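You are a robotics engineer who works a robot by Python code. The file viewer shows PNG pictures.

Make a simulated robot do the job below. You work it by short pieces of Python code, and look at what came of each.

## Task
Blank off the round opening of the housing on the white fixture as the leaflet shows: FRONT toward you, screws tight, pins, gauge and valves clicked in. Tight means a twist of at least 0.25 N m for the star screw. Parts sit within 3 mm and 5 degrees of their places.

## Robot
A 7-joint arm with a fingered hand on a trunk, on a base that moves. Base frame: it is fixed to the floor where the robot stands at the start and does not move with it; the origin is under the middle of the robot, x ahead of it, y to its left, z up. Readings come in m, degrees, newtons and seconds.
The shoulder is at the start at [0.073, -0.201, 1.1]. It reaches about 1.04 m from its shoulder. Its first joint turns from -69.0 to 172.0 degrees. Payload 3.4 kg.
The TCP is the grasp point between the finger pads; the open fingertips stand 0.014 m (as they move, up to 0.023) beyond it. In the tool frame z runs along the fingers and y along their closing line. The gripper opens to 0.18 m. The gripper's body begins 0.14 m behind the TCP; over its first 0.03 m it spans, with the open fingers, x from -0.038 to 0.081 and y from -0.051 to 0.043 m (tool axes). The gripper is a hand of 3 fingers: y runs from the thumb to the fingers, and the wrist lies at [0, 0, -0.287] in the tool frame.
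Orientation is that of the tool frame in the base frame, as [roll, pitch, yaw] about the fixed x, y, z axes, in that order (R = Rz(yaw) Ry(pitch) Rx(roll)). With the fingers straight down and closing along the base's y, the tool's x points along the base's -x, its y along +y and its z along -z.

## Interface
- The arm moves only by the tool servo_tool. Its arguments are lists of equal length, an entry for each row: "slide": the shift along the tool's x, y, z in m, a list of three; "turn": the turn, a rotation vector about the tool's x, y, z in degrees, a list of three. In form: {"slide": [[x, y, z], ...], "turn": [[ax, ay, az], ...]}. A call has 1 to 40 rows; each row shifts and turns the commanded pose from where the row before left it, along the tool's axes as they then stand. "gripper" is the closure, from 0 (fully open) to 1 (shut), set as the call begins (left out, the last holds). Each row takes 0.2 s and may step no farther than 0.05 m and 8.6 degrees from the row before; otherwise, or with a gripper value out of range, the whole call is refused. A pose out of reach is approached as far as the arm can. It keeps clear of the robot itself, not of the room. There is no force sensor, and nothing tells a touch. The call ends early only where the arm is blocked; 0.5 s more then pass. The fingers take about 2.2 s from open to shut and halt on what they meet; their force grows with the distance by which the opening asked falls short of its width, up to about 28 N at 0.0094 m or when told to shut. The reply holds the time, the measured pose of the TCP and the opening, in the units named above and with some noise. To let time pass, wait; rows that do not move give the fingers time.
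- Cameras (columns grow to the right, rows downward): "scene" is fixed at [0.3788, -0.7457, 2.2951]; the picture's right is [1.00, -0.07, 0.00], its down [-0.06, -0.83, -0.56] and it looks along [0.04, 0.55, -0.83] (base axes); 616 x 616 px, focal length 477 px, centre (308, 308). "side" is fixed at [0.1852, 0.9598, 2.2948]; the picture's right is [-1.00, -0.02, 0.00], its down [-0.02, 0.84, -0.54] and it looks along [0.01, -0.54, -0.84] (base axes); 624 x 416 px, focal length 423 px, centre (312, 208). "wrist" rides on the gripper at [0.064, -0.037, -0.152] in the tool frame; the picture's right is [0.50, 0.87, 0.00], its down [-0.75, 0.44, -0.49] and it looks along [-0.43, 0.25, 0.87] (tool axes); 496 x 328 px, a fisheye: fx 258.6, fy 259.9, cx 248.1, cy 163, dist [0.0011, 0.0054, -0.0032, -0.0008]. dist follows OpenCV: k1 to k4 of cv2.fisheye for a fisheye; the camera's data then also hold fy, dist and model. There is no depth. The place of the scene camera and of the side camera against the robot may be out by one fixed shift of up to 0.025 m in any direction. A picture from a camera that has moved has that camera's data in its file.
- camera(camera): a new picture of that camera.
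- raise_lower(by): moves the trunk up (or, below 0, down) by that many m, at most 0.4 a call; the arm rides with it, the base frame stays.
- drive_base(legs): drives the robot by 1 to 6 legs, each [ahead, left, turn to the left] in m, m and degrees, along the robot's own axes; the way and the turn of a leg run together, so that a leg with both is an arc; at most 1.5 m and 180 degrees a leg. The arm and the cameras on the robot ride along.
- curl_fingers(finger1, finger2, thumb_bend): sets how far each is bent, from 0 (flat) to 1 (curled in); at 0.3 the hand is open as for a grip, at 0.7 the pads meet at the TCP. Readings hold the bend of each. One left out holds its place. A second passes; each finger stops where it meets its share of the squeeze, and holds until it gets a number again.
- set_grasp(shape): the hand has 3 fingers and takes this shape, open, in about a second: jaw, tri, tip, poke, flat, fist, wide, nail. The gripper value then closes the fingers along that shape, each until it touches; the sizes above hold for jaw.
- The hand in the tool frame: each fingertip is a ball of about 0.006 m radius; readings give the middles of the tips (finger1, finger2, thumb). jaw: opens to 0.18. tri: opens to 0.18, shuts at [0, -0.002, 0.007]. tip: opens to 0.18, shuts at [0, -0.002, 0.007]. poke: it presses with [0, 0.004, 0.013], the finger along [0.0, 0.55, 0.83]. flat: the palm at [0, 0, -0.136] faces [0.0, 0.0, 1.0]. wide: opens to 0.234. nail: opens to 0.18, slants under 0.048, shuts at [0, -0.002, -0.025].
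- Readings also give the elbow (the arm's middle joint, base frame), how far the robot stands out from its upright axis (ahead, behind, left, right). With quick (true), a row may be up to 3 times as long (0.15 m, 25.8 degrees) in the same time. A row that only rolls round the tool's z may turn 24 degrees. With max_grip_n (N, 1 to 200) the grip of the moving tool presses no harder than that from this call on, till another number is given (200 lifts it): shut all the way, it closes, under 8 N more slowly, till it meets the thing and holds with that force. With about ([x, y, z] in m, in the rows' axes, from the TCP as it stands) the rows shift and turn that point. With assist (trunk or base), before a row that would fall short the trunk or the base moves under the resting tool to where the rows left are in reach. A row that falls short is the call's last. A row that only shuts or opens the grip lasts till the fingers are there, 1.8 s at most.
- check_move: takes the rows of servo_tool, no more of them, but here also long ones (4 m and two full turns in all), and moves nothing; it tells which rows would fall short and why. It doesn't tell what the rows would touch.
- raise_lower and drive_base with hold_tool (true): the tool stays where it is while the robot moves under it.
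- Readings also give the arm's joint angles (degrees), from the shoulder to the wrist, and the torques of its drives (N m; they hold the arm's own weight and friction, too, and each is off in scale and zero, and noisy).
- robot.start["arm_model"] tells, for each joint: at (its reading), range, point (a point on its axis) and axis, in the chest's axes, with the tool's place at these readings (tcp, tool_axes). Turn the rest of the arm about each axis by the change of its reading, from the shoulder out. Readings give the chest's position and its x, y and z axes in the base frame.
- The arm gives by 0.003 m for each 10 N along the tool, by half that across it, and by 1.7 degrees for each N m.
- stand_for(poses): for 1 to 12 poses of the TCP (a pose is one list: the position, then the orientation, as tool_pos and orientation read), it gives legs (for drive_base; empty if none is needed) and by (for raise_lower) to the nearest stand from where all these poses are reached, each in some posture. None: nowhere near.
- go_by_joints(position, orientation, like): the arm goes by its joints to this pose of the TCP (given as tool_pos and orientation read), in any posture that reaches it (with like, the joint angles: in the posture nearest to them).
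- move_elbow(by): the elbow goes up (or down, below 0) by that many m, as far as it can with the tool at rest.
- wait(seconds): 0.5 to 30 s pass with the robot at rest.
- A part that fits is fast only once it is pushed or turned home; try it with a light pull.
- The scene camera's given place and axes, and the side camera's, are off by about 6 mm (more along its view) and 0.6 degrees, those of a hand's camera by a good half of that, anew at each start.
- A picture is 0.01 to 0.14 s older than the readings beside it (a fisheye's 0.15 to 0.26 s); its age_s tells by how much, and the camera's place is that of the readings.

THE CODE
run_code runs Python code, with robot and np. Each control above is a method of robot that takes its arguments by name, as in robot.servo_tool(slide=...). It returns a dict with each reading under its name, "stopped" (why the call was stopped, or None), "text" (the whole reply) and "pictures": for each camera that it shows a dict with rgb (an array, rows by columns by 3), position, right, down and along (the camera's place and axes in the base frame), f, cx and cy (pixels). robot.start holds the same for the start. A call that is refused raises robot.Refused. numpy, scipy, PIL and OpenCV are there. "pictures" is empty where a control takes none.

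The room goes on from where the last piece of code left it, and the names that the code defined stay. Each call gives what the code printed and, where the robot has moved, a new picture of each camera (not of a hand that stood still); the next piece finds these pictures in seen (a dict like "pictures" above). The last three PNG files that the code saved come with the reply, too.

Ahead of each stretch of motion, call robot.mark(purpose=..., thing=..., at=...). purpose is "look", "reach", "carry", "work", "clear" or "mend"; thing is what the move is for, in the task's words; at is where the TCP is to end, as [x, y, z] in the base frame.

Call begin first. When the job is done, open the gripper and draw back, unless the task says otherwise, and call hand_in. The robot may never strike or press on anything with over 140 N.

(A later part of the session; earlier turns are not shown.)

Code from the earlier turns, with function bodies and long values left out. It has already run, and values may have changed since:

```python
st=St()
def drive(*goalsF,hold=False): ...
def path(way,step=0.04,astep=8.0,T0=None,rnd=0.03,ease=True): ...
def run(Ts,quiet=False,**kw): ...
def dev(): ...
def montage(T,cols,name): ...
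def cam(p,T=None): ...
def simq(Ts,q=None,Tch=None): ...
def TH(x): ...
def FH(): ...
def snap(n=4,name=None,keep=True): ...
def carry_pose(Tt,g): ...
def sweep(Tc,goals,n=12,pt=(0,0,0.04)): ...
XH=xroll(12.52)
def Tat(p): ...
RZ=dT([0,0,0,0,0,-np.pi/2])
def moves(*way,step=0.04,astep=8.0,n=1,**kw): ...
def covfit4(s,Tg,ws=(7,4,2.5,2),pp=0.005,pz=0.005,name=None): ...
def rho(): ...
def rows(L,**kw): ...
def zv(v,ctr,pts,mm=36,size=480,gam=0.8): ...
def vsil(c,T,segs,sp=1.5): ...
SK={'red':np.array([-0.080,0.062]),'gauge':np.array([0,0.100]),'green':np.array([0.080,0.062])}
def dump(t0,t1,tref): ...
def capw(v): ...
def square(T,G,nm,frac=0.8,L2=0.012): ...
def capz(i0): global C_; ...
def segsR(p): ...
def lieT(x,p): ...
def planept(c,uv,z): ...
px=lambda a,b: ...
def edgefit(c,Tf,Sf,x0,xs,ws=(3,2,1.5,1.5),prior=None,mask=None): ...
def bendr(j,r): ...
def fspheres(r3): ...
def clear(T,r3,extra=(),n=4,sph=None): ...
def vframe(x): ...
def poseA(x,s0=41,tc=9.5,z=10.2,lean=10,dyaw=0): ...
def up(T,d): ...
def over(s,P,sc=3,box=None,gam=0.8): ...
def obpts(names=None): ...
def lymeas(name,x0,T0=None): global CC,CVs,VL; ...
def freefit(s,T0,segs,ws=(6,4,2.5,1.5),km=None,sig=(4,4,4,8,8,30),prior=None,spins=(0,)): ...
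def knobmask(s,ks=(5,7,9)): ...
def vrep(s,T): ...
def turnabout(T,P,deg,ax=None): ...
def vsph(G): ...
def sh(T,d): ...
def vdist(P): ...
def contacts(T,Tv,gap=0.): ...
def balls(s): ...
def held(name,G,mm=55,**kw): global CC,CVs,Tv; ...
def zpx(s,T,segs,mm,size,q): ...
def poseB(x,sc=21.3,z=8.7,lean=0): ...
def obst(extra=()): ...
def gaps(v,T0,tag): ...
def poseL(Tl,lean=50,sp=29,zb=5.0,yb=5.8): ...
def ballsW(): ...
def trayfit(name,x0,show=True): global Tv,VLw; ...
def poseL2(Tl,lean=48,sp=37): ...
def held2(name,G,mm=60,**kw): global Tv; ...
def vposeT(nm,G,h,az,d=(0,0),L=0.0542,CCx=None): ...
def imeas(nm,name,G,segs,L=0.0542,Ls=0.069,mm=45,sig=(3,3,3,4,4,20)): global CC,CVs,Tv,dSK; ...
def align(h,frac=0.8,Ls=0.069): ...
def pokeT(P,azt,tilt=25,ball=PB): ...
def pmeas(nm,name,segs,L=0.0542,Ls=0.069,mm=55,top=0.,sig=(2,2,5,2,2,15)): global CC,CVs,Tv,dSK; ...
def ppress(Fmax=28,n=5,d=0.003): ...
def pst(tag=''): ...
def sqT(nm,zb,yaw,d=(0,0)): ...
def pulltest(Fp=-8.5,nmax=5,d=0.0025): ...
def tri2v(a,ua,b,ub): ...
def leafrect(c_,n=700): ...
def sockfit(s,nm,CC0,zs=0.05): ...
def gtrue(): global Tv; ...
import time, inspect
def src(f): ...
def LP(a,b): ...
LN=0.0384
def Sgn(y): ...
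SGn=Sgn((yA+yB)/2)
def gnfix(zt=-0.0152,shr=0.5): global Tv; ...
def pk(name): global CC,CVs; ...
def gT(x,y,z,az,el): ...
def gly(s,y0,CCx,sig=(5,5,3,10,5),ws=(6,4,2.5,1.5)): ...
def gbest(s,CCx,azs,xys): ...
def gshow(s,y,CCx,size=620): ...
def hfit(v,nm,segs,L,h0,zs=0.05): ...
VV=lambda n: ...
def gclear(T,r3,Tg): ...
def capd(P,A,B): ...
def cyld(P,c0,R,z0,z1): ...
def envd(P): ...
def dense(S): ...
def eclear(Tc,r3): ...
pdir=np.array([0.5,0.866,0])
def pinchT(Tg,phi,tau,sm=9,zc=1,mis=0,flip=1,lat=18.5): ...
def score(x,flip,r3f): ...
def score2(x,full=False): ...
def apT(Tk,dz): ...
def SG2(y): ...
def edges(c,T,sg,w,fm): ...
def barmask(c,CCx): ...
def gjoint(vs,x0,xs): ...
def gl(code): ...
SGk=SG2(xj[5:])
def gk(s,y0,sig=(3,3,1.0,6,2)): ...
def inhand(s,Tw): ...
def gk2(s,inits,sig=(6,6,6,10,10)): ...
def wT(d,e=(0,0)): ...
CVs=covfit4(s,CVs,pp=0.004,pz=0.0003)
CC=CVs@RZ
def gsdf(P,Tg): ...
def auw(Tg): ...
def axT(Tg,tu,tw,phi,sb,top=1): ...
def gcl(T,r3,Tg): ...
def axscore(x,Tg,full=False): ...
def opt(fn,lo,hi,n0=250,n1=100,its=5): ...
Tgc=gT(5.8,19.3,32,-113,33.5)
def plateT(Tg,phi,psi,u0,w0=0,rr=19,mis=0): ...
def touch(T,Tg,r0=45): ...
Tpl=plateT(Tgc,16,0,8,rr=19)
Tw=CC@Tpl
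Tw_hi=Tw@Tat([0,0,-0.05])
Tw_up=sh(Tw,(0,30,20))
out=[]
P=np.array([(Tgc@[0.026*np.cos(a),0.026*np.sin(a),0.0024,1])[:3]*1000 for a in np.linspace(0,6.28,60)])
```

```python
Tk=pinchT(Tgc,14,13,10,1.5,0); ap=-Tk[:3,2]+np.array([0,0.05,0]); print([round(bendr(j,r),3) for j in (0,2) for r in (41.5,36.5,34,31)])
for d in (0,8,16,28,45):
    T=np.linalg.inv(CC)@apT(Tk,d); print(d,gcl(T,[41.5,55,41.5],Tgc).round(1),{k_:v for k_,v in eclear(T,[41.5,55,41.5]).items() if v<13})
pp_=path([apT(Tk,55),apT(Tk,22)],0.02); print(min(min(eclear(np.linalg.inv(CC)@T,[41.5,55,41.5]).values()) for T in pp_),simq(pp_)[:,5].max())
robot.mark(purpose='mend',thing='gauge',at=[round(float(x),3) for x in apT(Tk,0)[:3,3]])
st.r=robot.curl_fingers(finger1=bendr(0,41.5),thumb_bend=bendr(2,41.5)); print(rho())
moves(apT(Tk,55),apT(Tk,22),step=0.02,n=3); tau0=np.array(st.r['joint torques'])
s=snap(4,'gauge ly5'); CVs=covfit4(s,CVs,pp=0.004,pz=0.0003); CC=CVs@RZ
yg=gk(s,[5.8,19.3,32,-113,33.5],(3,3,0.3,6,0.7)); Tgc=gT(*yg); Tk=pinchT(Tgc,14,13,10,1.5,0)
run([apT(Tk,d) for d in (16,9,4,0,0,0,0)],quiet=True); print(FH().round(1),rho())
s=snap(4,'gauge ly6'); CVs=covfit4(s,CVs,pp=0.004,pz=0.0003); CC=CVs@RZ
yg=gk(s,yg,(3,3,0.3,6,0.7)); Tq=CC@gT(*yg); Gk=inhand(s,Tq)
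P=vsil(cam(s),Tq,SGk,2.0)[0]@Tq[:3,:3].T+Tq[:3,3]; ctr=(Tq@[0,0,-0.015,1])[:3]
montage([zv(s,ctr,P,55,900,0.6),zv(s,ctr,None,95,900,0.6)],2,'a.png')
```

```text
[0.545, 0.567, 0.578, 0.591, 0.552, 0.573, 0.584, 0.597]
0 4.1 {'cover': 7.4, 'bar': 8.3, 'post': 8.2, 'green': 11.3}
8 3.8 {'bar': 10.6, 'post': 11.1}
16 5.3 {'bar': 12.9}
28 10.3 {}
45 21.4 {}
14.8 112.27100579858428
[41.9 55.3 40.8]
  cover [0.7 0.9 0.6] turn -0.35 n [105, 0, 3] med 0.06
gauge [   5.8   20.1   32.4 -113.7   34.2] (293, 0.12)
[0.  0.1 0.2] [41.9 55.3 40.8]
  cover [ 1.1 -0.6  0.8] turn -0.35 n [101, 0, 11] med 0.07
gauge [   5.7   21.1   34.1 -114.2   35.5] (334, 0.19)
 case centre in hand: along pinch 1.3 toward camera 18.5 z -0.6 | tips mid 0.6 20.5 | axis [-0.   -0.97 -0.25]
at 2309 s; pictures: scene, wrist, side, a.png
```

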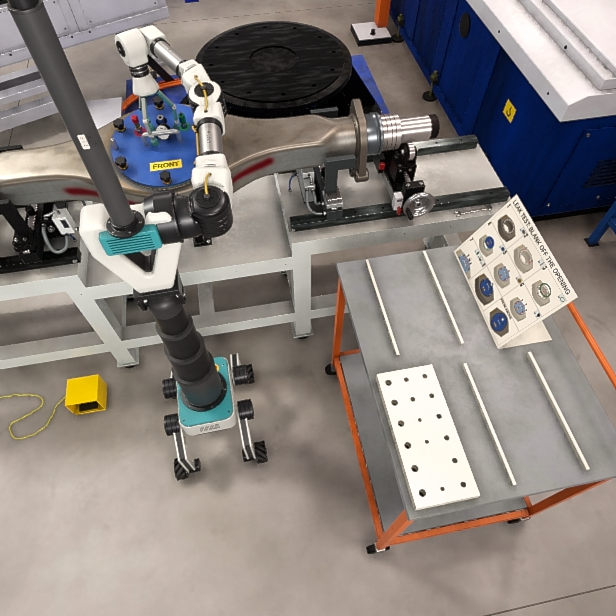

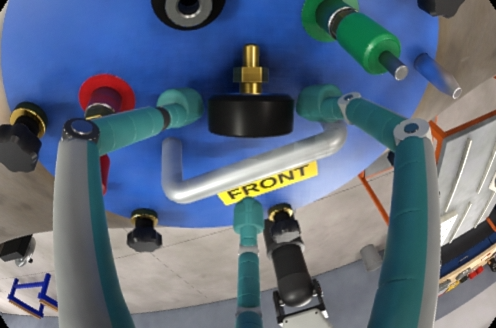

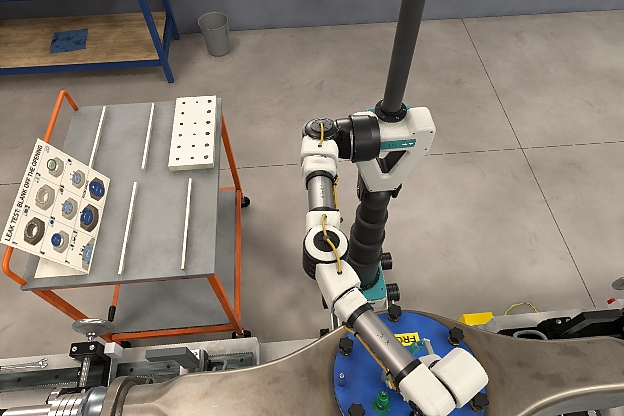

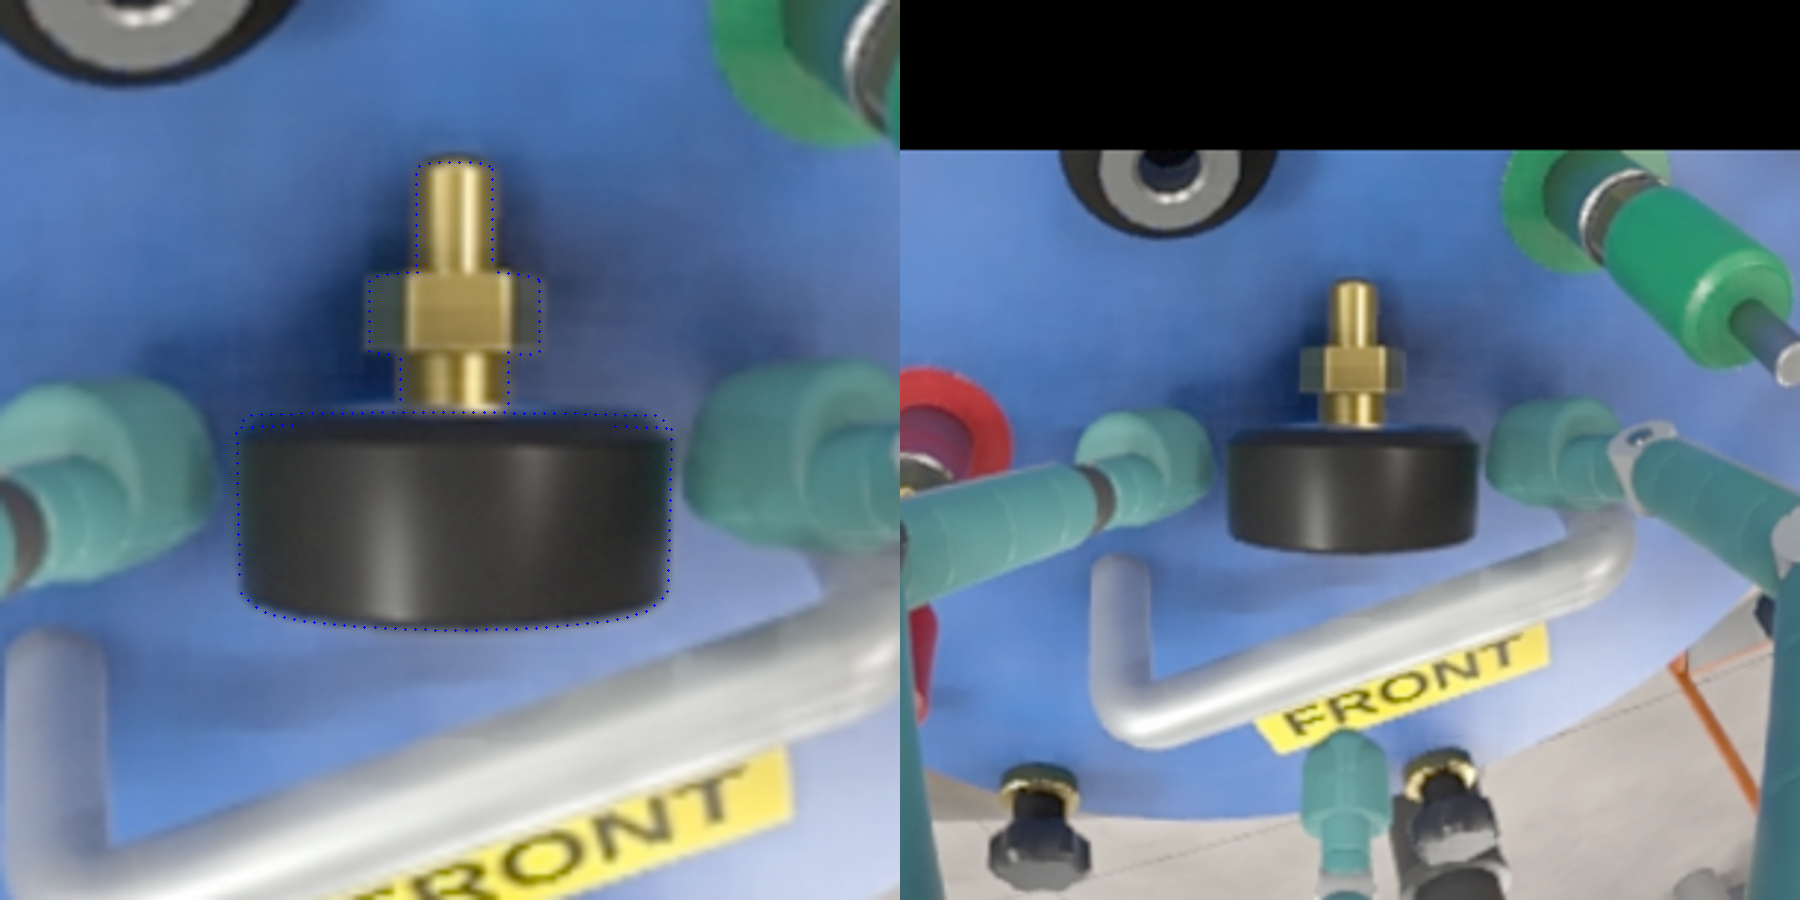

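```python
def pin2(r1,r3,name):
    global s,yg,Gk,Tq
    st.r=robot.curl_fingers(finger1=bendr(0,r1),thumb_bend=bendr(2,r3)); st.log.append({k_:v for k_,v in st.r.items() if k_!='pictures'}); print(name,st.r['time_s'],rho(),FH().round(1))
    s=snap(2,name); Tq=freefit(s,s['T']@Gk,SGk,sig=(3,3,1.5,6,6,0.1),ws=(5,3,2,1.5),km=barmask(cam(s),CC)); print(freefit.info); Gk=inhand(s,Tq)
    P=vsil(cam(s),Tq,SGk,2.0)[0]@Tq[:3,:3].T+Tq[:3,3]; return zv(s,(Tq@[0,0,-0.015,1])[:3],P,55,800,0.6)
ims=[pin2(37,36.3,'pinch touch')]
if abs(Gk[:3,2]@pdir)<0.06: ims.append(pin2(34.5,33.8,'pinch light'))
montage(ims,2,'a.png')
```

```text
pinch touch 2310.2 [38.8 55.3 35.4] [ 0.3 -0.7  0.2]
(310, 0.17)
 case centre in hand: along pinch 1.2 toward camera 18.6 z -0.0 | tips mid 1.2 18.6 | axis [-0.02 -0.97 -0.25]
pinch light 2312.2 [37.7 55.3 33.1] [ 0.5 -0.6  0.8]
(286, 0.18)
 case centre in hand: along pinch 3.2 toward camera 20.4 z 0.3 | tips mid 2.4 17.2 | axis [-0.14 -0.95 -0.27]
at 2313 s; pictures: scene, wrist, side, a.png
```

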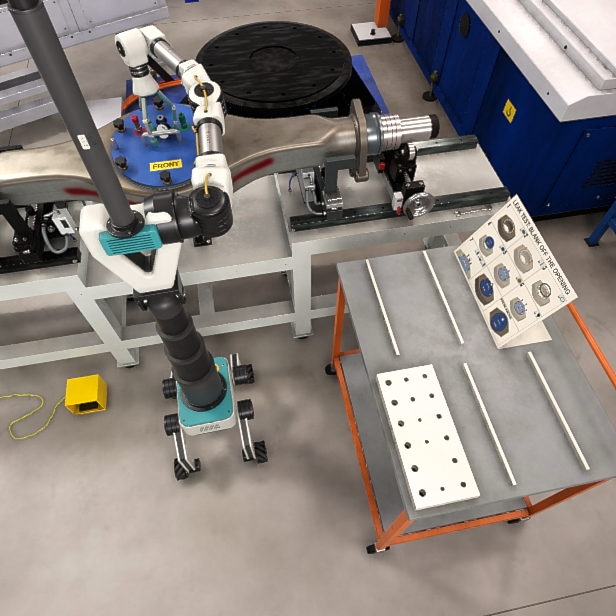

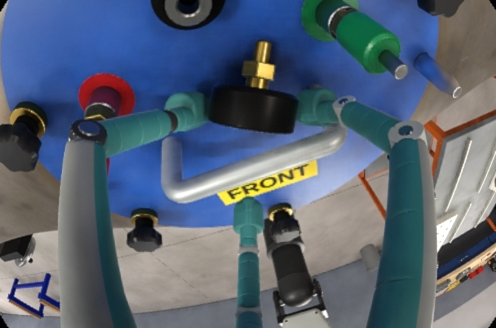

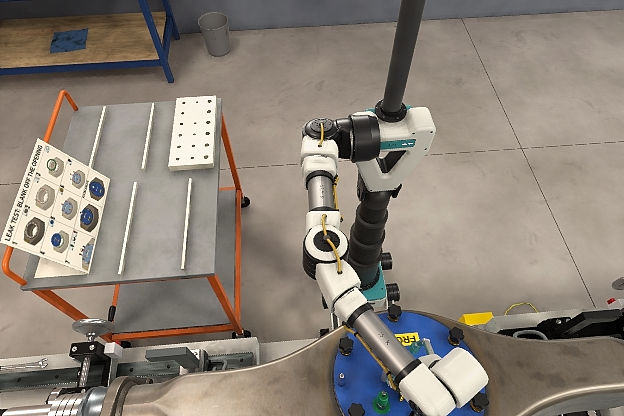

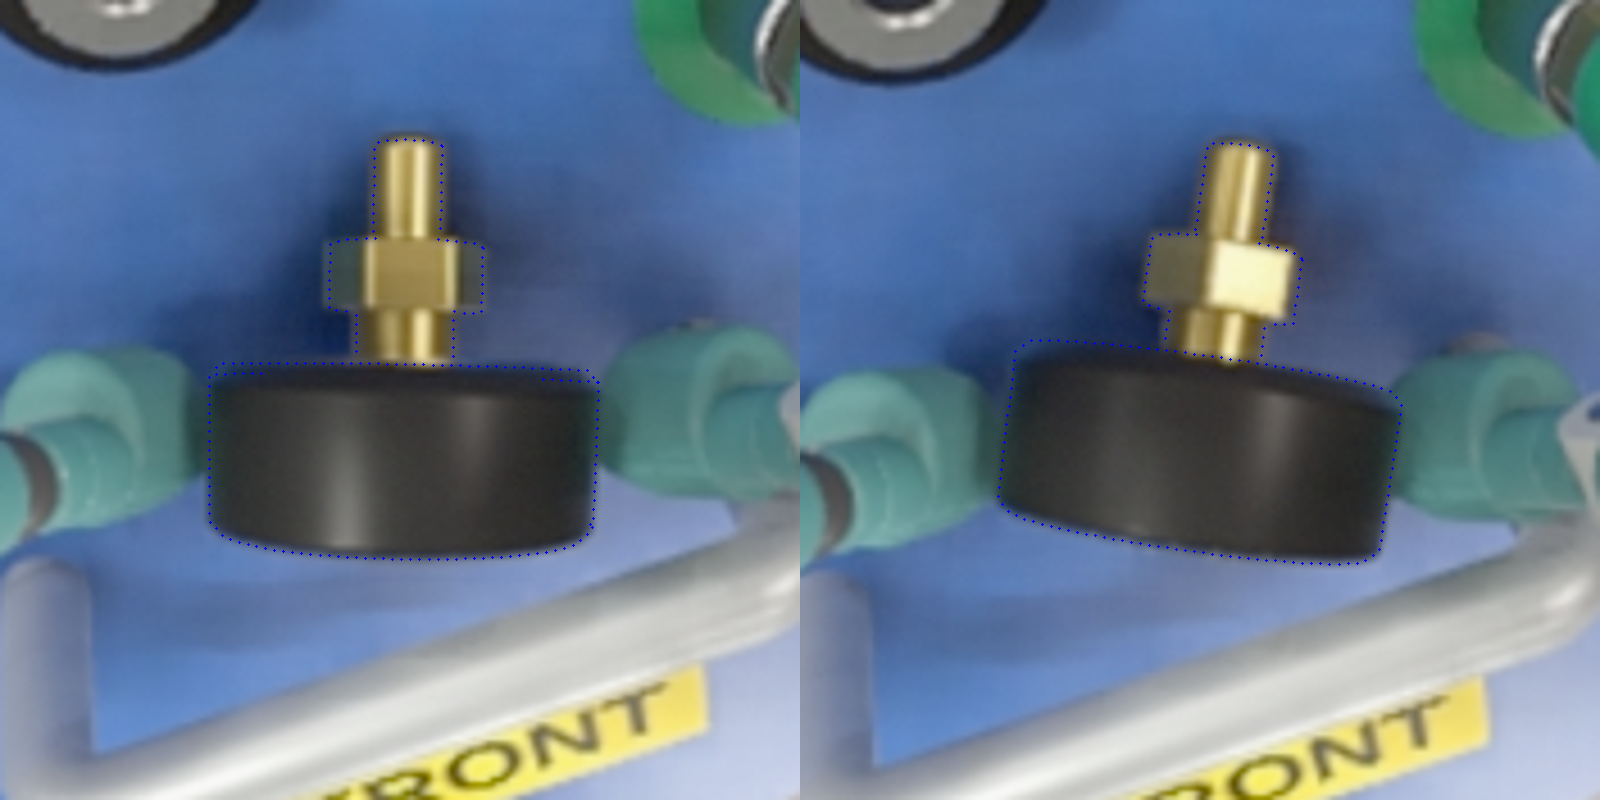

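```python
rows([((0,0.001,0.004),0),((0,0.001,0.003),0),((0,0,0),0),((0,0,0),0)]); print(st.r['time_s'],rho(),FH().round(1))
def look2(name):
    global s,Gk,Tq
    s=snap(2,name); Tq=freefit(s,s['T']@Gk,SGk,sig=(4,4,3,8,8,0.1),ws=(7,5,3,2,1.5),km=barmask(cam(s),CC)); print(freefit.info); Gk=inhand(s,Tq); Tc=np.linalg.inv(CC)@Tq
    print(' top',(Tc[:3,3]*1000).round(1),'tip',((Tc@[0,0,-0.05,1])[:3]*1000).round(1),'el',np.degrees(np.arcsin(Tc[2,2])).round(1))
    P=vsil(cam(s),Tq,SGk,2.0)[0]@Tq[:3,:3].T+Tq[:3,3]; return zv(s,(Tq@[0,0,-0.015,1])[:3],P,55,800,0.6)
montage([look2('pinch up')],1,'a.png')
```

```text
2317.1 [36.4 55.3 33.1] [ 0.8 -0.4  1.1]
(133, 0.43)
 case centre in hand: along pinch 2.2 toward camera 24.6 z -16.5 | tips mid 1.3 17.4 | axis [-0.2  -0.91 -0.36]
 top [ 5.7 36.  53.8] tip [31.1 65.6 22.6] el 38.7
at 2318 s; pictures: scene, wrist, side, a.png
```

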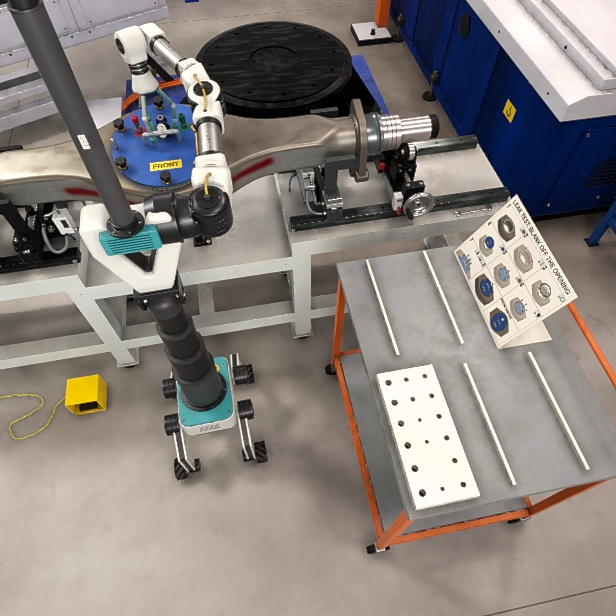

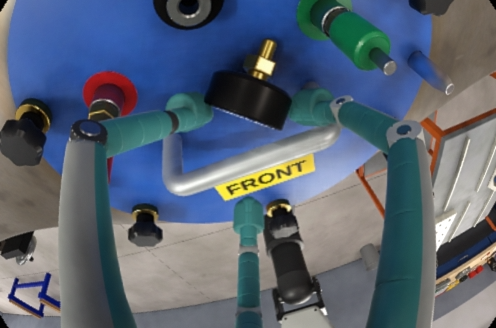

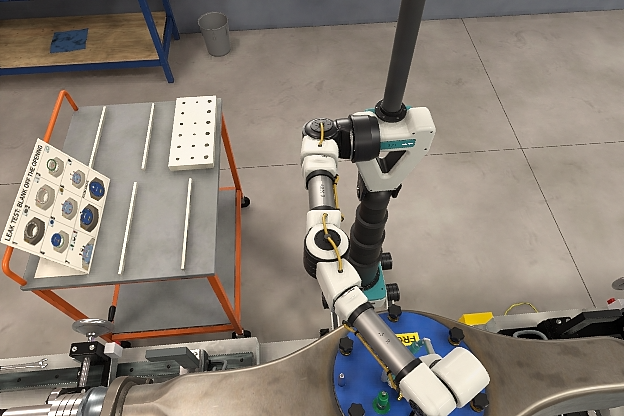

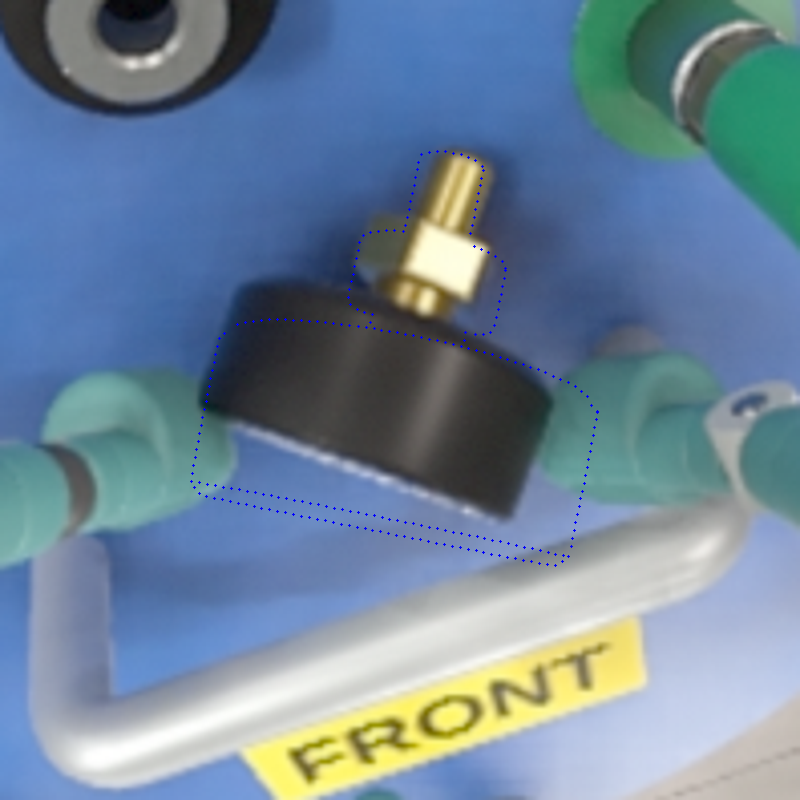

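```python
s=snap(3,'gauge ly7'); CVs=covfit4(s,CVs,pp=0.004,pz=0.0003); CC=CVs@RZ
yg=gk2(s,[(x,y,32.3,az,34) for x,y,az in ((2,26,-132),(5,28,-135),(0,24,-128))],sig=(5,5,0.3,10,0.7)); Tgc=gT(*yg); Tq=CC@Tgc
P=vsil(cam(s),Tq,SGk,2.0)[0]@Tq[:3,:3].T+Tq[:3,3]; ctr=(Tq@[0,0,-0.015,1])[:3]
montage([zv(s,ctr,P,55,800,0.6)],1,'a.png')
for phi in (-25,-10,5,20,35):
  for psi in (0,10):
    for u0 in (2,):
        T=plateT(Tgc,phi,psi,u0,rr=20); c_=touch(T,Tgc); r3=[c_[0][0]+6,c_[1][0]+3,c_[2][0]+6]; e=[eclear(T@Tat([0,0,-d/1000]),r3) for d in (0,10,22,36)]
        em={k_:min(x[k_] for x in e) for k_ in e[0] if min(x[k_] for x in e)<10}; q=simq(path([CC@T]))
        print((phi,psi,u0),(-T[:3,2]).round(2),[(x[0],x[1],x[2],x[3][1]) for x in c_],em,q[-1,[3,5,6,7]].round(0))
```

```text
cover [ 0.7  0.4 -0.1] turn 0.4 n [107, 0, 15] med 0.09
[(np.float64(0.0144), array([   4.3,   24.9,   27.7, -142.9,   32.8]), (234, 0.22)), (np.float64(0.0146), array([   4.3,   24.9,   27.7, -142.9,   32.8]), (227, 0.22)), (np.float64(0.0175), array([   4.5,   27. ,   32.6, -142.4,   34.2]), (237, 0.27))]
(-25, 0, 2) [ 0.65 -0.04  0.76] [(20.0, 2, 0, -0.0), (25.0, 0, 0, 0.0), (20.0, 2, 0, -0.0)] {'cover': -0.9, 'bar': -3.3, 'post': -2.6, 'green': 6.0} [79. 65. 22.  0.]
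(-25, 10, 2) [ 0.52 -0.13  0.84] [(23.5, 2, 0, -0.01), (25.5, 0, 0, 0.0), (23.5, 2, 0, -0.15)] {'cover': -2.3, 'bar': -4.5, 'post': -8.0} [85. 63. 35.  0.]
(-10, 0, 2) [0.53 0.18 0.83] [(20.0, 2, 0, -0.0), (25.0, 0, 0, 0.0), (20.0, 2, 0, -0.0)] {'cover': 3.9, 'bar': 0.9, 'post': 4.0} [62. 83. 19.  0.]
(-10, 10, 2) [0.41 0.09 0.91] [(23.5, 2, 0, -0.06), (25.5, 0, 0, 0.0), (23.5, 2, 0, -0.11)] {'cover': 3.3, 'bar': -2.4, 'post': 0.6} [70. 80. 28.  0.]
(5, 0, 2) [0.38 0.4  0.84] [(20.0, 2, 0, -0.0), (25.0, 0, 0, 0.0), (20.0, 2, 0, -0.0)] {'cover': 5.6, 'bar': 4.7, 'post': 9.5, 'green': 2.0, 'sock': 9.5} [ 39. 100.  11.   0.]
(5, 10, 2) [0.26 0.3  0.92] [(23.5, 2, 0, -0.1), (25.5, 0, 0, 0.0), (23.5, 2, 0, -0.07)] {'cover': 5.1, 'bar': -0.4, 'post': 6.8, 'green': 8.7, 'sock': 6.9} [50. 95. 19.  0.]
(20, 0, 2) [0.2  0.58 0.79] [(20.0, 2, 0, -0.0), (25.0, 0, 0, 0.0), (20.0, 2, 0, -0.0)] {'cover': 0.7, 'bar': 7.8, 'green': -5.8, 'sock': 1.9, 'knob': 7.3} [  7. 113.  -8.  12.]
(20, 10, 2) [0.08 0.48 0.87] [(23.5, 2, 0, -0.14), (25.5, 0, 0, 0.0), (23.5, 2, 0, -0.03)] {'cover': -0.5, 'bar': 1.4, 'green': 2.2, 'sock': 1.4} [ 19. 110.   1.   0.]
(35, 0, 2) [0.01 0.73 0.69] [(20.0, 2, 0, -0.0), (25.0, 0, 0, 0.0), (20.0, 2, 0, 0.0)] {'cover': -4.0, 'bar': 9.9, 'green': -3.0, 'sock': -8.5, 'knob': -9.3} [ 13. 115.  -7.  57.]
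(35, 10, 2) [-0.11  0.63  0.77] [(23.5, 2, 0, -0.17), (25.5, 0, 0, -0.0), (23.5, 2, 0, 0.02)] {'cover': -5.7, 'bar': 2.9, 'green': 2.8, 'sock': -6.3, 'knob': 3.2} [  9. 115. -10.  34.]
at 2321 s; pictures: a.png
```

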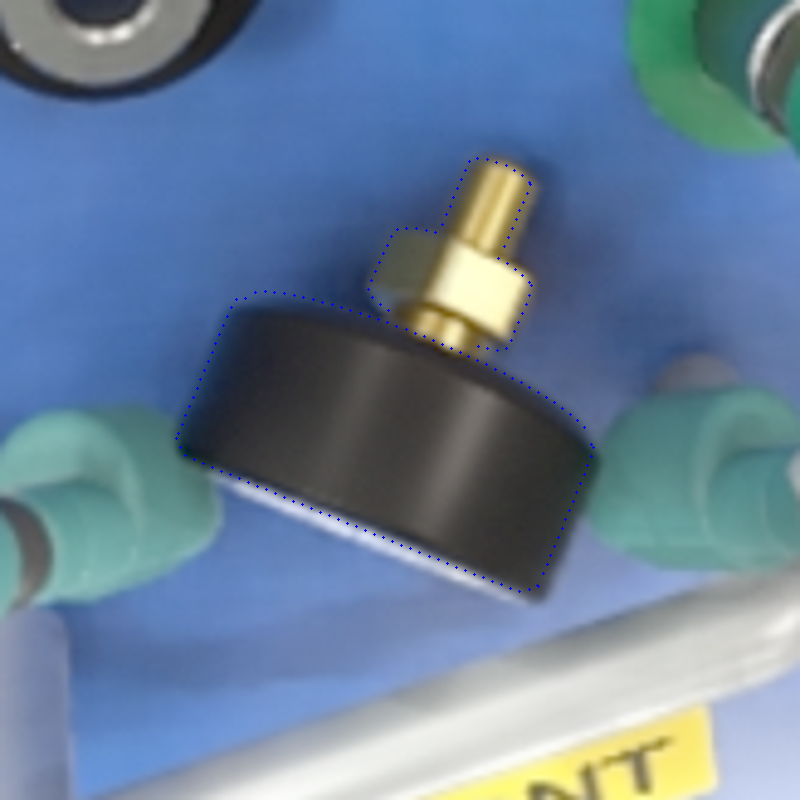

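```python
Tgc=gT(4.5,26.5,32.3,-142,33.5); Tpl=plateT(Tgc,4,2,4,rr=20); Tw=CC@Tpl; Thv=Tw@Tat([0,0,-0.075])
T1=st.T.copy(); T1[:3,3]+=CC[:3,:3]@ap*0.06
pp_=path([T1,Thv],0.02); print([min(eclear(np.linalg.inv(CC)@T,rho()).values()) for T in pp_],[round(gcl(np.linalg.inv(CC)@T,rho(),Tgc),1) for T in pp_],simq(pp_)[:,[3,5,7]].round().T)
robot.mark(purpose='mend',thing='gauge',at=[round(float(x),3) for x in Tw[:3,3]])
moves(T1,Thv,step=0.02,n=3); print(FH().round(1),rho())
s=snap(4,'gauge ly8'); CVs=covfit4(s,CVs,pp=0.004,pz=0.0003); CC=CVs@RZ
yg=gk2(s,[(x,y,32.3,az,34) for x,y,az in ((4.5,26.5,-142),(10,20,-128),(20,12,-115),(30,8,-100))],sig=(5,5,0.3,10,0.7)); Tgc=gT(*yg); Tq=CC@Tgc
P=vsil(cam(s),Tq,SGk,2.0)[0]@Tq[:3,:3].T+Tq[:3,3]; ctr=(Tq@[0,0,-0.015,1])[:3]
montage([zv(s,ctr,P,55,800,0.6),zv(s,ctr,None,100,800,0.6)],2,'a.png'); print(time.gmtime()[3:6])
```

```text
[9.9, 20.1, 29.4, 34.1, 24.7, 17.5, 11.9, 7.7, 6.2] [np.float64(0.7), np.float64(8.6), np.float64(22.4), np.float64(33.6), np.float64(33.6), np.float64(38.0), np.float64(43.7), np.float64(49.9), np.float64(53.0)] [[ 38.  34.  30.  25.  24.  24.  25.  28.  29.]
 [109. 111. 113. 114. 113. 112. 110. 108. 107.]
 [  0.   0.   0.   0.   0.   0.   0.   0.   0.]]
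[2.5 0.1 1.8] [36.4 55.3 33.1]
  cover [ 1.5 -0.3 -0.2] turn 0.4 n [100, 6, 9] med 0.1
[(np.float64(0.019), array([  15.6,   14.2,   31.9, -124.2,   34. ]), (174, 0.25)), (np.float64(0.019), array([  15.7,   14.2,   31.9, -124.2,   34. ]), (174, 0.25)), (np.float64(0.0355), array([   7.6,   21.2,   31.9, -127. ,   32.7]), (103, 0.36))]
(19, 44, 36)
at 2325 s; pictures: scene, wrist, side, a.png
```

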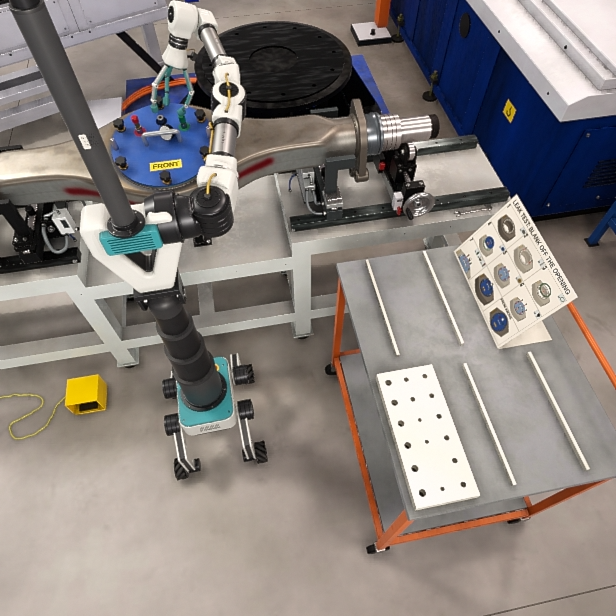

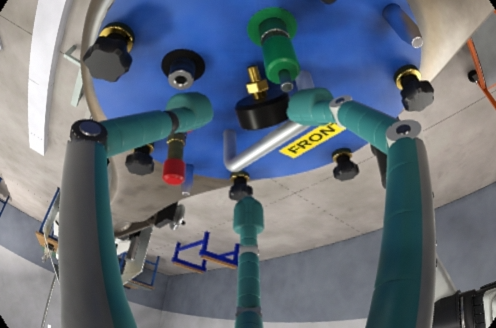

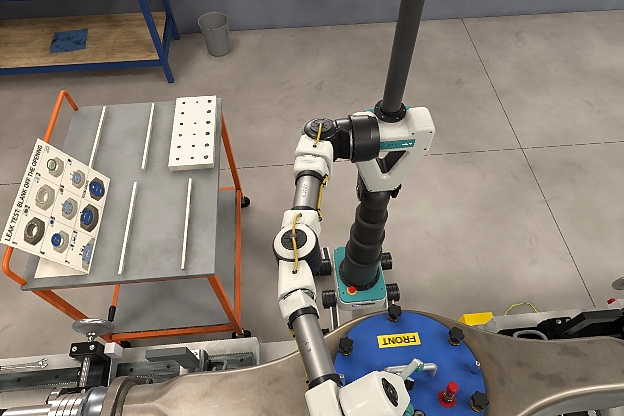

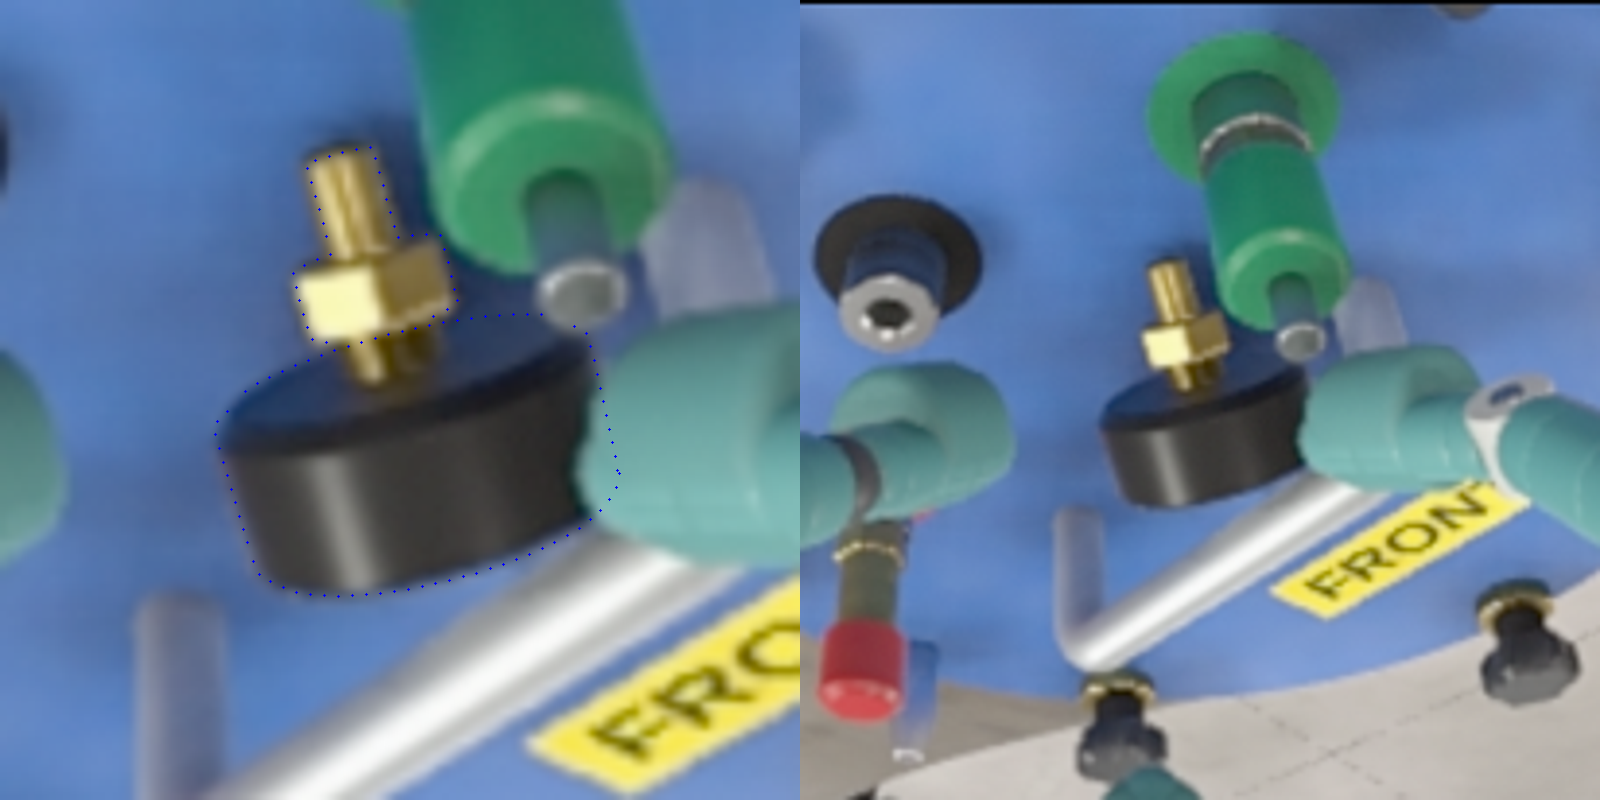

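```python
t0=time.time(); S27=dense(fspheres([27.5]*3)); S20=dense(fspheres([20]*3))
def fast(T,S,Tg=None):
    P=S[:,:3]@T[:3,:3].T+T[:3,3]*1000; D=envd(P); return {k_:float((v-S[:,3]).min()) for k_,v in D.items()}, (float((gsdf(P,Tg).min(0)-S[:,3]).min()) if Tg is not None else 0)
def plscan(Tg,phis,psis,u0s,w0s,miss,n=10):
    out=[]
    for phi in phis:
      for psi in psis:
        for u0 in u0s:
          for w0 in w0s:
            for mis in miss:
                T=plateT(Tg,phi,psi,u0,w0,rr=20.5,mis=mis); em={}; gm=99
                for d in (0,9,20,34):
                    e,g_=fast(T@Tat([0,0,-d/1000]),S27,Tg); gm=min(gm,g_)
                    for k_ in e: em[k_]=min(em.get(k_,99),e[k_])
                out.append((round(min(min(em.values()),gm+3),1),(phi,psi,u0,w0,mis),round(gm,1),{k_:round(v,1) for k_,v in em.items() if v<8}))
    out.sort(key=lambda o:-o[0]); return out
out=plscan(Tgc,(-30,-20,-10,0,10,20,30,40),(-6,0,6,12),(5,9),(0,-4),(-8,0,8))
for o_ in out[:6]+[o_ for o_ in out if o_[1][0]<5][:4]:
    T=plateT(Tgc,*o_[1][:4],rr=20.5,mis=o_[1][4]); q=simq(path([CC@T])); print(o_,(-T[:3,2]).round(2),q[-1,[3,5,7]].round())
print(time.time()-t0)
```

```text
(3.5, (-20, -6, 9, -4, -8), 0.5, {'bar': 4.0, 'post': 5.4, 'green': 5.1}) [0.62 0.31 0.72] [50. 93.  0.]
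(2.1, (-20, -6, 5, -4, -8), 0.5, {'bar': 2.1, 'post': 4.2, 'green': 5.8}) [0.62 0.31 0.72] [50. 92.  0.]
(1.8, (30, -6, 9, -4, 8), 1.2, {'cover': 5.9, 'bar': 2.6, 'green': 1.8, 'sock': 5.1}) [-0.09  0.75  0.66] [ 18. 115.  65.]
(1.7, (-20, 0, 9, -4, -8), 0.6, {'bar': 1.7, 'post': 4.3}) [0.58 0.24 0.78] [58. 88.  0.]
(1.6, (40, -6, 9, 0, 8), 1.0, {'cover': 1.6, 'bar': 3.0, 'green': 5.7, 'sock': 4.4}) [-0.24  0.78  0.57] [ 22. 115.  90.]
(1.5, (-30, -6, 9, -4, -8), 0.5, {'bar': 2.3, 'post': 1.5, 'green': 3.9}) [0.73 0.19 0.66] [61. 83.  0.]
(3.5, (-20, -6, 9, -4, -8), 0.5, {'bar': 4.0, 'post': 5.4, 'green': 5.1}) [0.62 0.31 0.72] [50. 93.  0.]
(2.1, (-20, -6, 5, -4, -8), 0.5, {'bar': 2.1, 'post': 4.2, 'green': 5.8}) [0.62 0.31 0.72] [50. 92.  0.]
(1.7, (-20, 0, 9, -4, -8), 0.6, {'bar': 1.7, 'post': 4.3}) [0.58 0.24 0.78] [58. 88.  0.]
(1.5, (-30, -6, 9, -4, -8), 0.5, {'bar': 2.3, 'post': 1.5, 'green': 3.9}) [0.73 0.19 0.66] [61. 83.  0.]
6.6634907722473145
at 2325 s; pictures: none, as the robot has not moved
```

```python
S18=dense(fspheres([19]*3))
aa=np.linspace(0,2*np.pi,28,endpoint=False); GP=np.vstack([np.c_[r*np.cos(aa),r*np.sin(aa),0*aa-z] for z,r in ((-2.4,26),(9,26),(20,26),(36,10),(50,4.5))])
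def gobs(Tg): P=GP@Tg[:3,:3].T+Tg[:3,3]*1000; return {k_:float(v.min()) for k_,v in envd(P).items() if k_!='cover'}
def shf(T,d): T=T.copy(); T[:3,3]+=np.array(d,float)/1000; return T
out=plscan(Tgc,(-26,-22,-18,-14),(-12,-8,-4),(7,10),(-2,-6),(-14,-10,-6))
for o_ in out[:7]:
    T=plateT(Tgc,*o_[1][:4],rr=20.5,mis=o_[1][4]); e,_=fast(T,S18); print(o_,(-T[:3,2]).round(2),'shut',{k_:round(v,1) for k_,v in e.items() if v<8},[(x[0],x[1],x[2],x[3][1]) for x in touch(T,Tgc)])
b=out[0][1]; Tpl=plateT(Tgc,*b[:4],rr=20.5,mis=b[4]); print(gobs(Tgc))
for dv in ((0,.5,1),(0,.8,1),(.3,.6,1),(-.3,.6,1),(.5,.5,1),(0,.3,1)):
    dv=np.array(dv); print(dv,[(round(min(fast(shf(Tpl,dv*d),S18)[0].values()),1),round(min(gobs(shf(Tgc,dv*d)).values()),1)) for d in (4,9,15,22,30)])
```

```text
(3.8, (-22, -4, 10, -6, -6), 1.0, {'bar': 3.8, 'post': 6.7, 'green': 5.4}) [0.63 0.27 0.73] shut {'bar': 6.9} [(23.0, 2, 0, -0.06), (25.5, 0, 0, 0.0), (14.5, 0, 0, -0.0)]
(3.2, (-26, -4, 10, -6, -10), 0.2, {'bar': 5.6, 'post': 3.7}) [0.68 0.22 0.7 ] shut {'post': 7.5} [(25.5, 1, 0, -0.0), (26.5, 0, 0, 0.0), (12.5, 0, 0, -0.0)]
(3.2, (-26, -4, 10, -6, -6), 1.0, {'bar': 3.2, 'post': 5.1}) [0.68 0.22 0.7 ] shut {'bar': 5.9} [(23.0, 2, 0, -0.05), (25.5, 0, 0, 0.0), (14.5, 0, 0, -0.0)]
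(3.2, (-22, -4, 7, -6, -10), 0.2, {'bar': 4.8, 'post': 4.5, 'green': 7.1}) [0.63 0.27 0.73] shut {'bar': 7.5} [(26.5, 2, 0, -0.05), (26.5, 0, 0, 0.0), (12.5, 0, 0, -0.0)]
(3.2, (-22, -4, 10, -6, -10), 0.2, {'bar': 6.2, 'post': 5.3, 'green': 6.7}) [0.63 0.27 0.73] shut {} [(25.5, 1, 0, -0.0), (26.5, 0, 0, 0.0), (12.5, 0, 0, -0.0)]
(3.2, (-18, -4, 7, -6, -10), 0.2, {'bar': 5.2, 'post': 6.0, 'green': 3.9}) [0.59 0.31 0.75] shut {} [(26.5, 2, 0, -0.06), (26.5, 0, 0, 0.0), (12.5, 0, 0, -0.0)]
(3.2, (-18, -4, 10, -2, -10), 0.2, {'bar': 3.5, 'post': 4.1, 'green': 6.6}) [0.59 0.31 0.75] shut {'bar': 6.6, 'post': 7.3} [(27.0, 1, 0, -0.06), (25.5, 0, 0, 0.0), (13.5, 0, 0, -0.0)]
{'bar': 0.8887138407843516, 'post': 10.538429714157322, 'green': 28.11832873062148, 'red': 69.86378304387348, 'sock': 44.60136836432195, 'knob': 86.98720433571565, 'pin': 115.40170871951574}
[0.  0.5 1. ] [(10.1, 0.3), (8.0, -0.9), (5.0, -1.2), (3.1, -0.8), (5.0, 2.1)]
[0.  0.8 1. ] [(9.3, 1.1), (5.3, 1.5), (0.5, 2.6), (-2.0, 5.5), (-3.7, 11.1)]
[0.3 0.6 1. ] [(10.1, 0.7), (7.2, -0.1), (3.6, 0.3), (0.2, 1.2), (-1.2, 5.1)]
[-0.3  0.6  1. ] [(10.1, 0.7), (7.2, -0.1), (3.5, 0.3), (2.4, 1.2), (2.5, 5.1)]
[0.5 0.5 1. ] [(10.1, 0.3), (8.0, -0.9), (5.0, -1.2), (2.0, -0.8), (-1.9, 2.1)]
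[0.  0.3 1. ] [(9.3, -0.5), (9.8, -2.6), (8.0, -4.1), (7.0, -3.9), (9.0, -3.7)]
at 2325 s; pictures: none, as the robot has not moved
```

```python
Tpl=plateT(Tgc,-22,-4,8,-5,rr=20.5,mis=-7); res_=[]
for dx in (-2.5,-1.8,-1.2,-0.8,-0.4):
  for dy in (0.6,0.8,1.0,1.3):
    dv=np.array([dx,dy,1]); L_=[(round(min(fast(shf(Tpl,dv*d),S18)[0].values()),1),round(min(gobs(shf(Tgc,dv*d)).values()),1)) for d in (3,7,12,18,25,33)]
    res_.append((min(min(a for a,b in L_)-2,min(b for a,b in L_[1:])+2),dx,dy,L_))
res_.sort(key=lambda o:-o[0])
for r_ in res_[:4]: print(r_)
pp_=path([CC@Tpl@Tat([0,0,-0.06]),CC@Tpl@Tat([0,0,-0.03])],0.02); print([round(min(fast(np.linalg.inv(CC)@T,S27)[0].values()),1) for T in pp_],simq(pp_)[:,[3,5,7]].round().T)
print(eclear(np.linalg.inv(CC)@st.T,[27.5]*3),eclear(np.linalg.inv(CC)@st.T,rho()))
```

```text
(1.5, -1.8, 0.6, [(8.3, 0.4), (10.1, -0.4), (7.1, -0.5), (5.0, 0.2), (4.8, 2.6), (12.8, 7.3)])
(1.5, -1.2, 0.6, [(8.3, 0.4), (10.0, -0.4), (7.1, -0.5), (5.2, 0.2), (5.3, 2.6), (3.8, 7.3)])
(1.5, -0.8, 0.6, [(8.3, 0.4), (10.0, -0.4), (7.0, -0.5), (4.3, 0.2), (6.4, 2.6), (5.1, 7.3)])
(1.1, -0.4, 0.6, [(8.3, 0.4), (10.0, -0.4), (6.9, -0.5), (3.7, 0.2), (4.0, 2.6), (3.1, 7.3)])
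[5.9, 3.8, 5.6, 5.8, 6.4, 7.7] [[ 35.  42.  47.  51.  52.  53.]
 [105. 101.  97.  94.  93.  92.]
 [  0.   0.   0.   0.   0.   0.]]
{'cover': 75.4, 'bar': 53.4, 'post': 53.4, 'green': 8.7, 'red': 93.9, 'sock': 63.2, 'knob': 63.9, 'pin': 98.2} {'cover': 73.7, 'bar': 52.1, 'post': 52.0, 'green': 7.0, 'red': 85.7, 'sock': 60.7, 'knob': 59.0, 'pin': 89.7}
at 2325 s; pictures: none, as the robot has not moved
```

```python
W1=up(CC@Tpl@Tat([0,0,-0.07]),0.008); W2=CC@Tpl@Tat([0,0,-0.03]); W0=up(st.T,0.012)
pp_=path([W0,W1,W2],0.018); cl_=[round(min(fast(np.linalg.inv(CC)@T,S27)[0].values()),1) for T in pp_]; print(cl_)
robot.mark(purpose='mend',thing='gauge',at=[round(float(x),3) for x in (CC@Tpl)[:3,3]])
if min(cl_)>3.5:
    moves(W0,W1,W2,step=0.018,n=3,gripper=0.765,max_grip_n=8); tau0=np.array(st.r['joint torques']); print(rho(),dev())
    s=snap(4,'gauge ly9'); CVs=covfit4(s,CVs,pp=0.004,pz=0.0003); CC=CVs@RZ; print((np.linalg.inv(TH(XH))@CC)[:3,3]*1000)
    yg=gk(s,yg,(3,3,0.3,6,0.7)); Tgc=gT(*yg); Tq=CC@Tgc
    P=vsil(cam(s),Tq,SGk,2.0)[0]@Tq[:3,:3].T+Tq[:3,3]; ctr=(Tq@[0,0,-0.015,1])[:3]
    Tg2=CC@Tat(np.r_[SK['green'],0.018+LN+0.002]); P2=vsil(cam(s),Tg2,SGn,2.5)[0]@Tg2[:3,:3].T+Tg2[:3,3]
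    montage([zv(s,ctr,P,55,800,0.6),zv(s,ctr,P2,100,800,0.6)],2,'a.png')
```

```text
[15.1, 13.6, 10.5, 12.7, 6.6, 6.4, 7.7]
[27.7 27.3 27.3] [ 0.5  -0.03 -1.4  -0.1  -0.21  0.24]
  cover [ 2.2 -1.7  1.1] turn 0.4 n [103, 11, 12] med 0.19
[ 1.7255  2.1671 10.6075]
gauge [  19.    17.    33.8 -122.    33.9] (105, 0.14)
at 2327 s; pictures: scene, wrist, side, a.png
```

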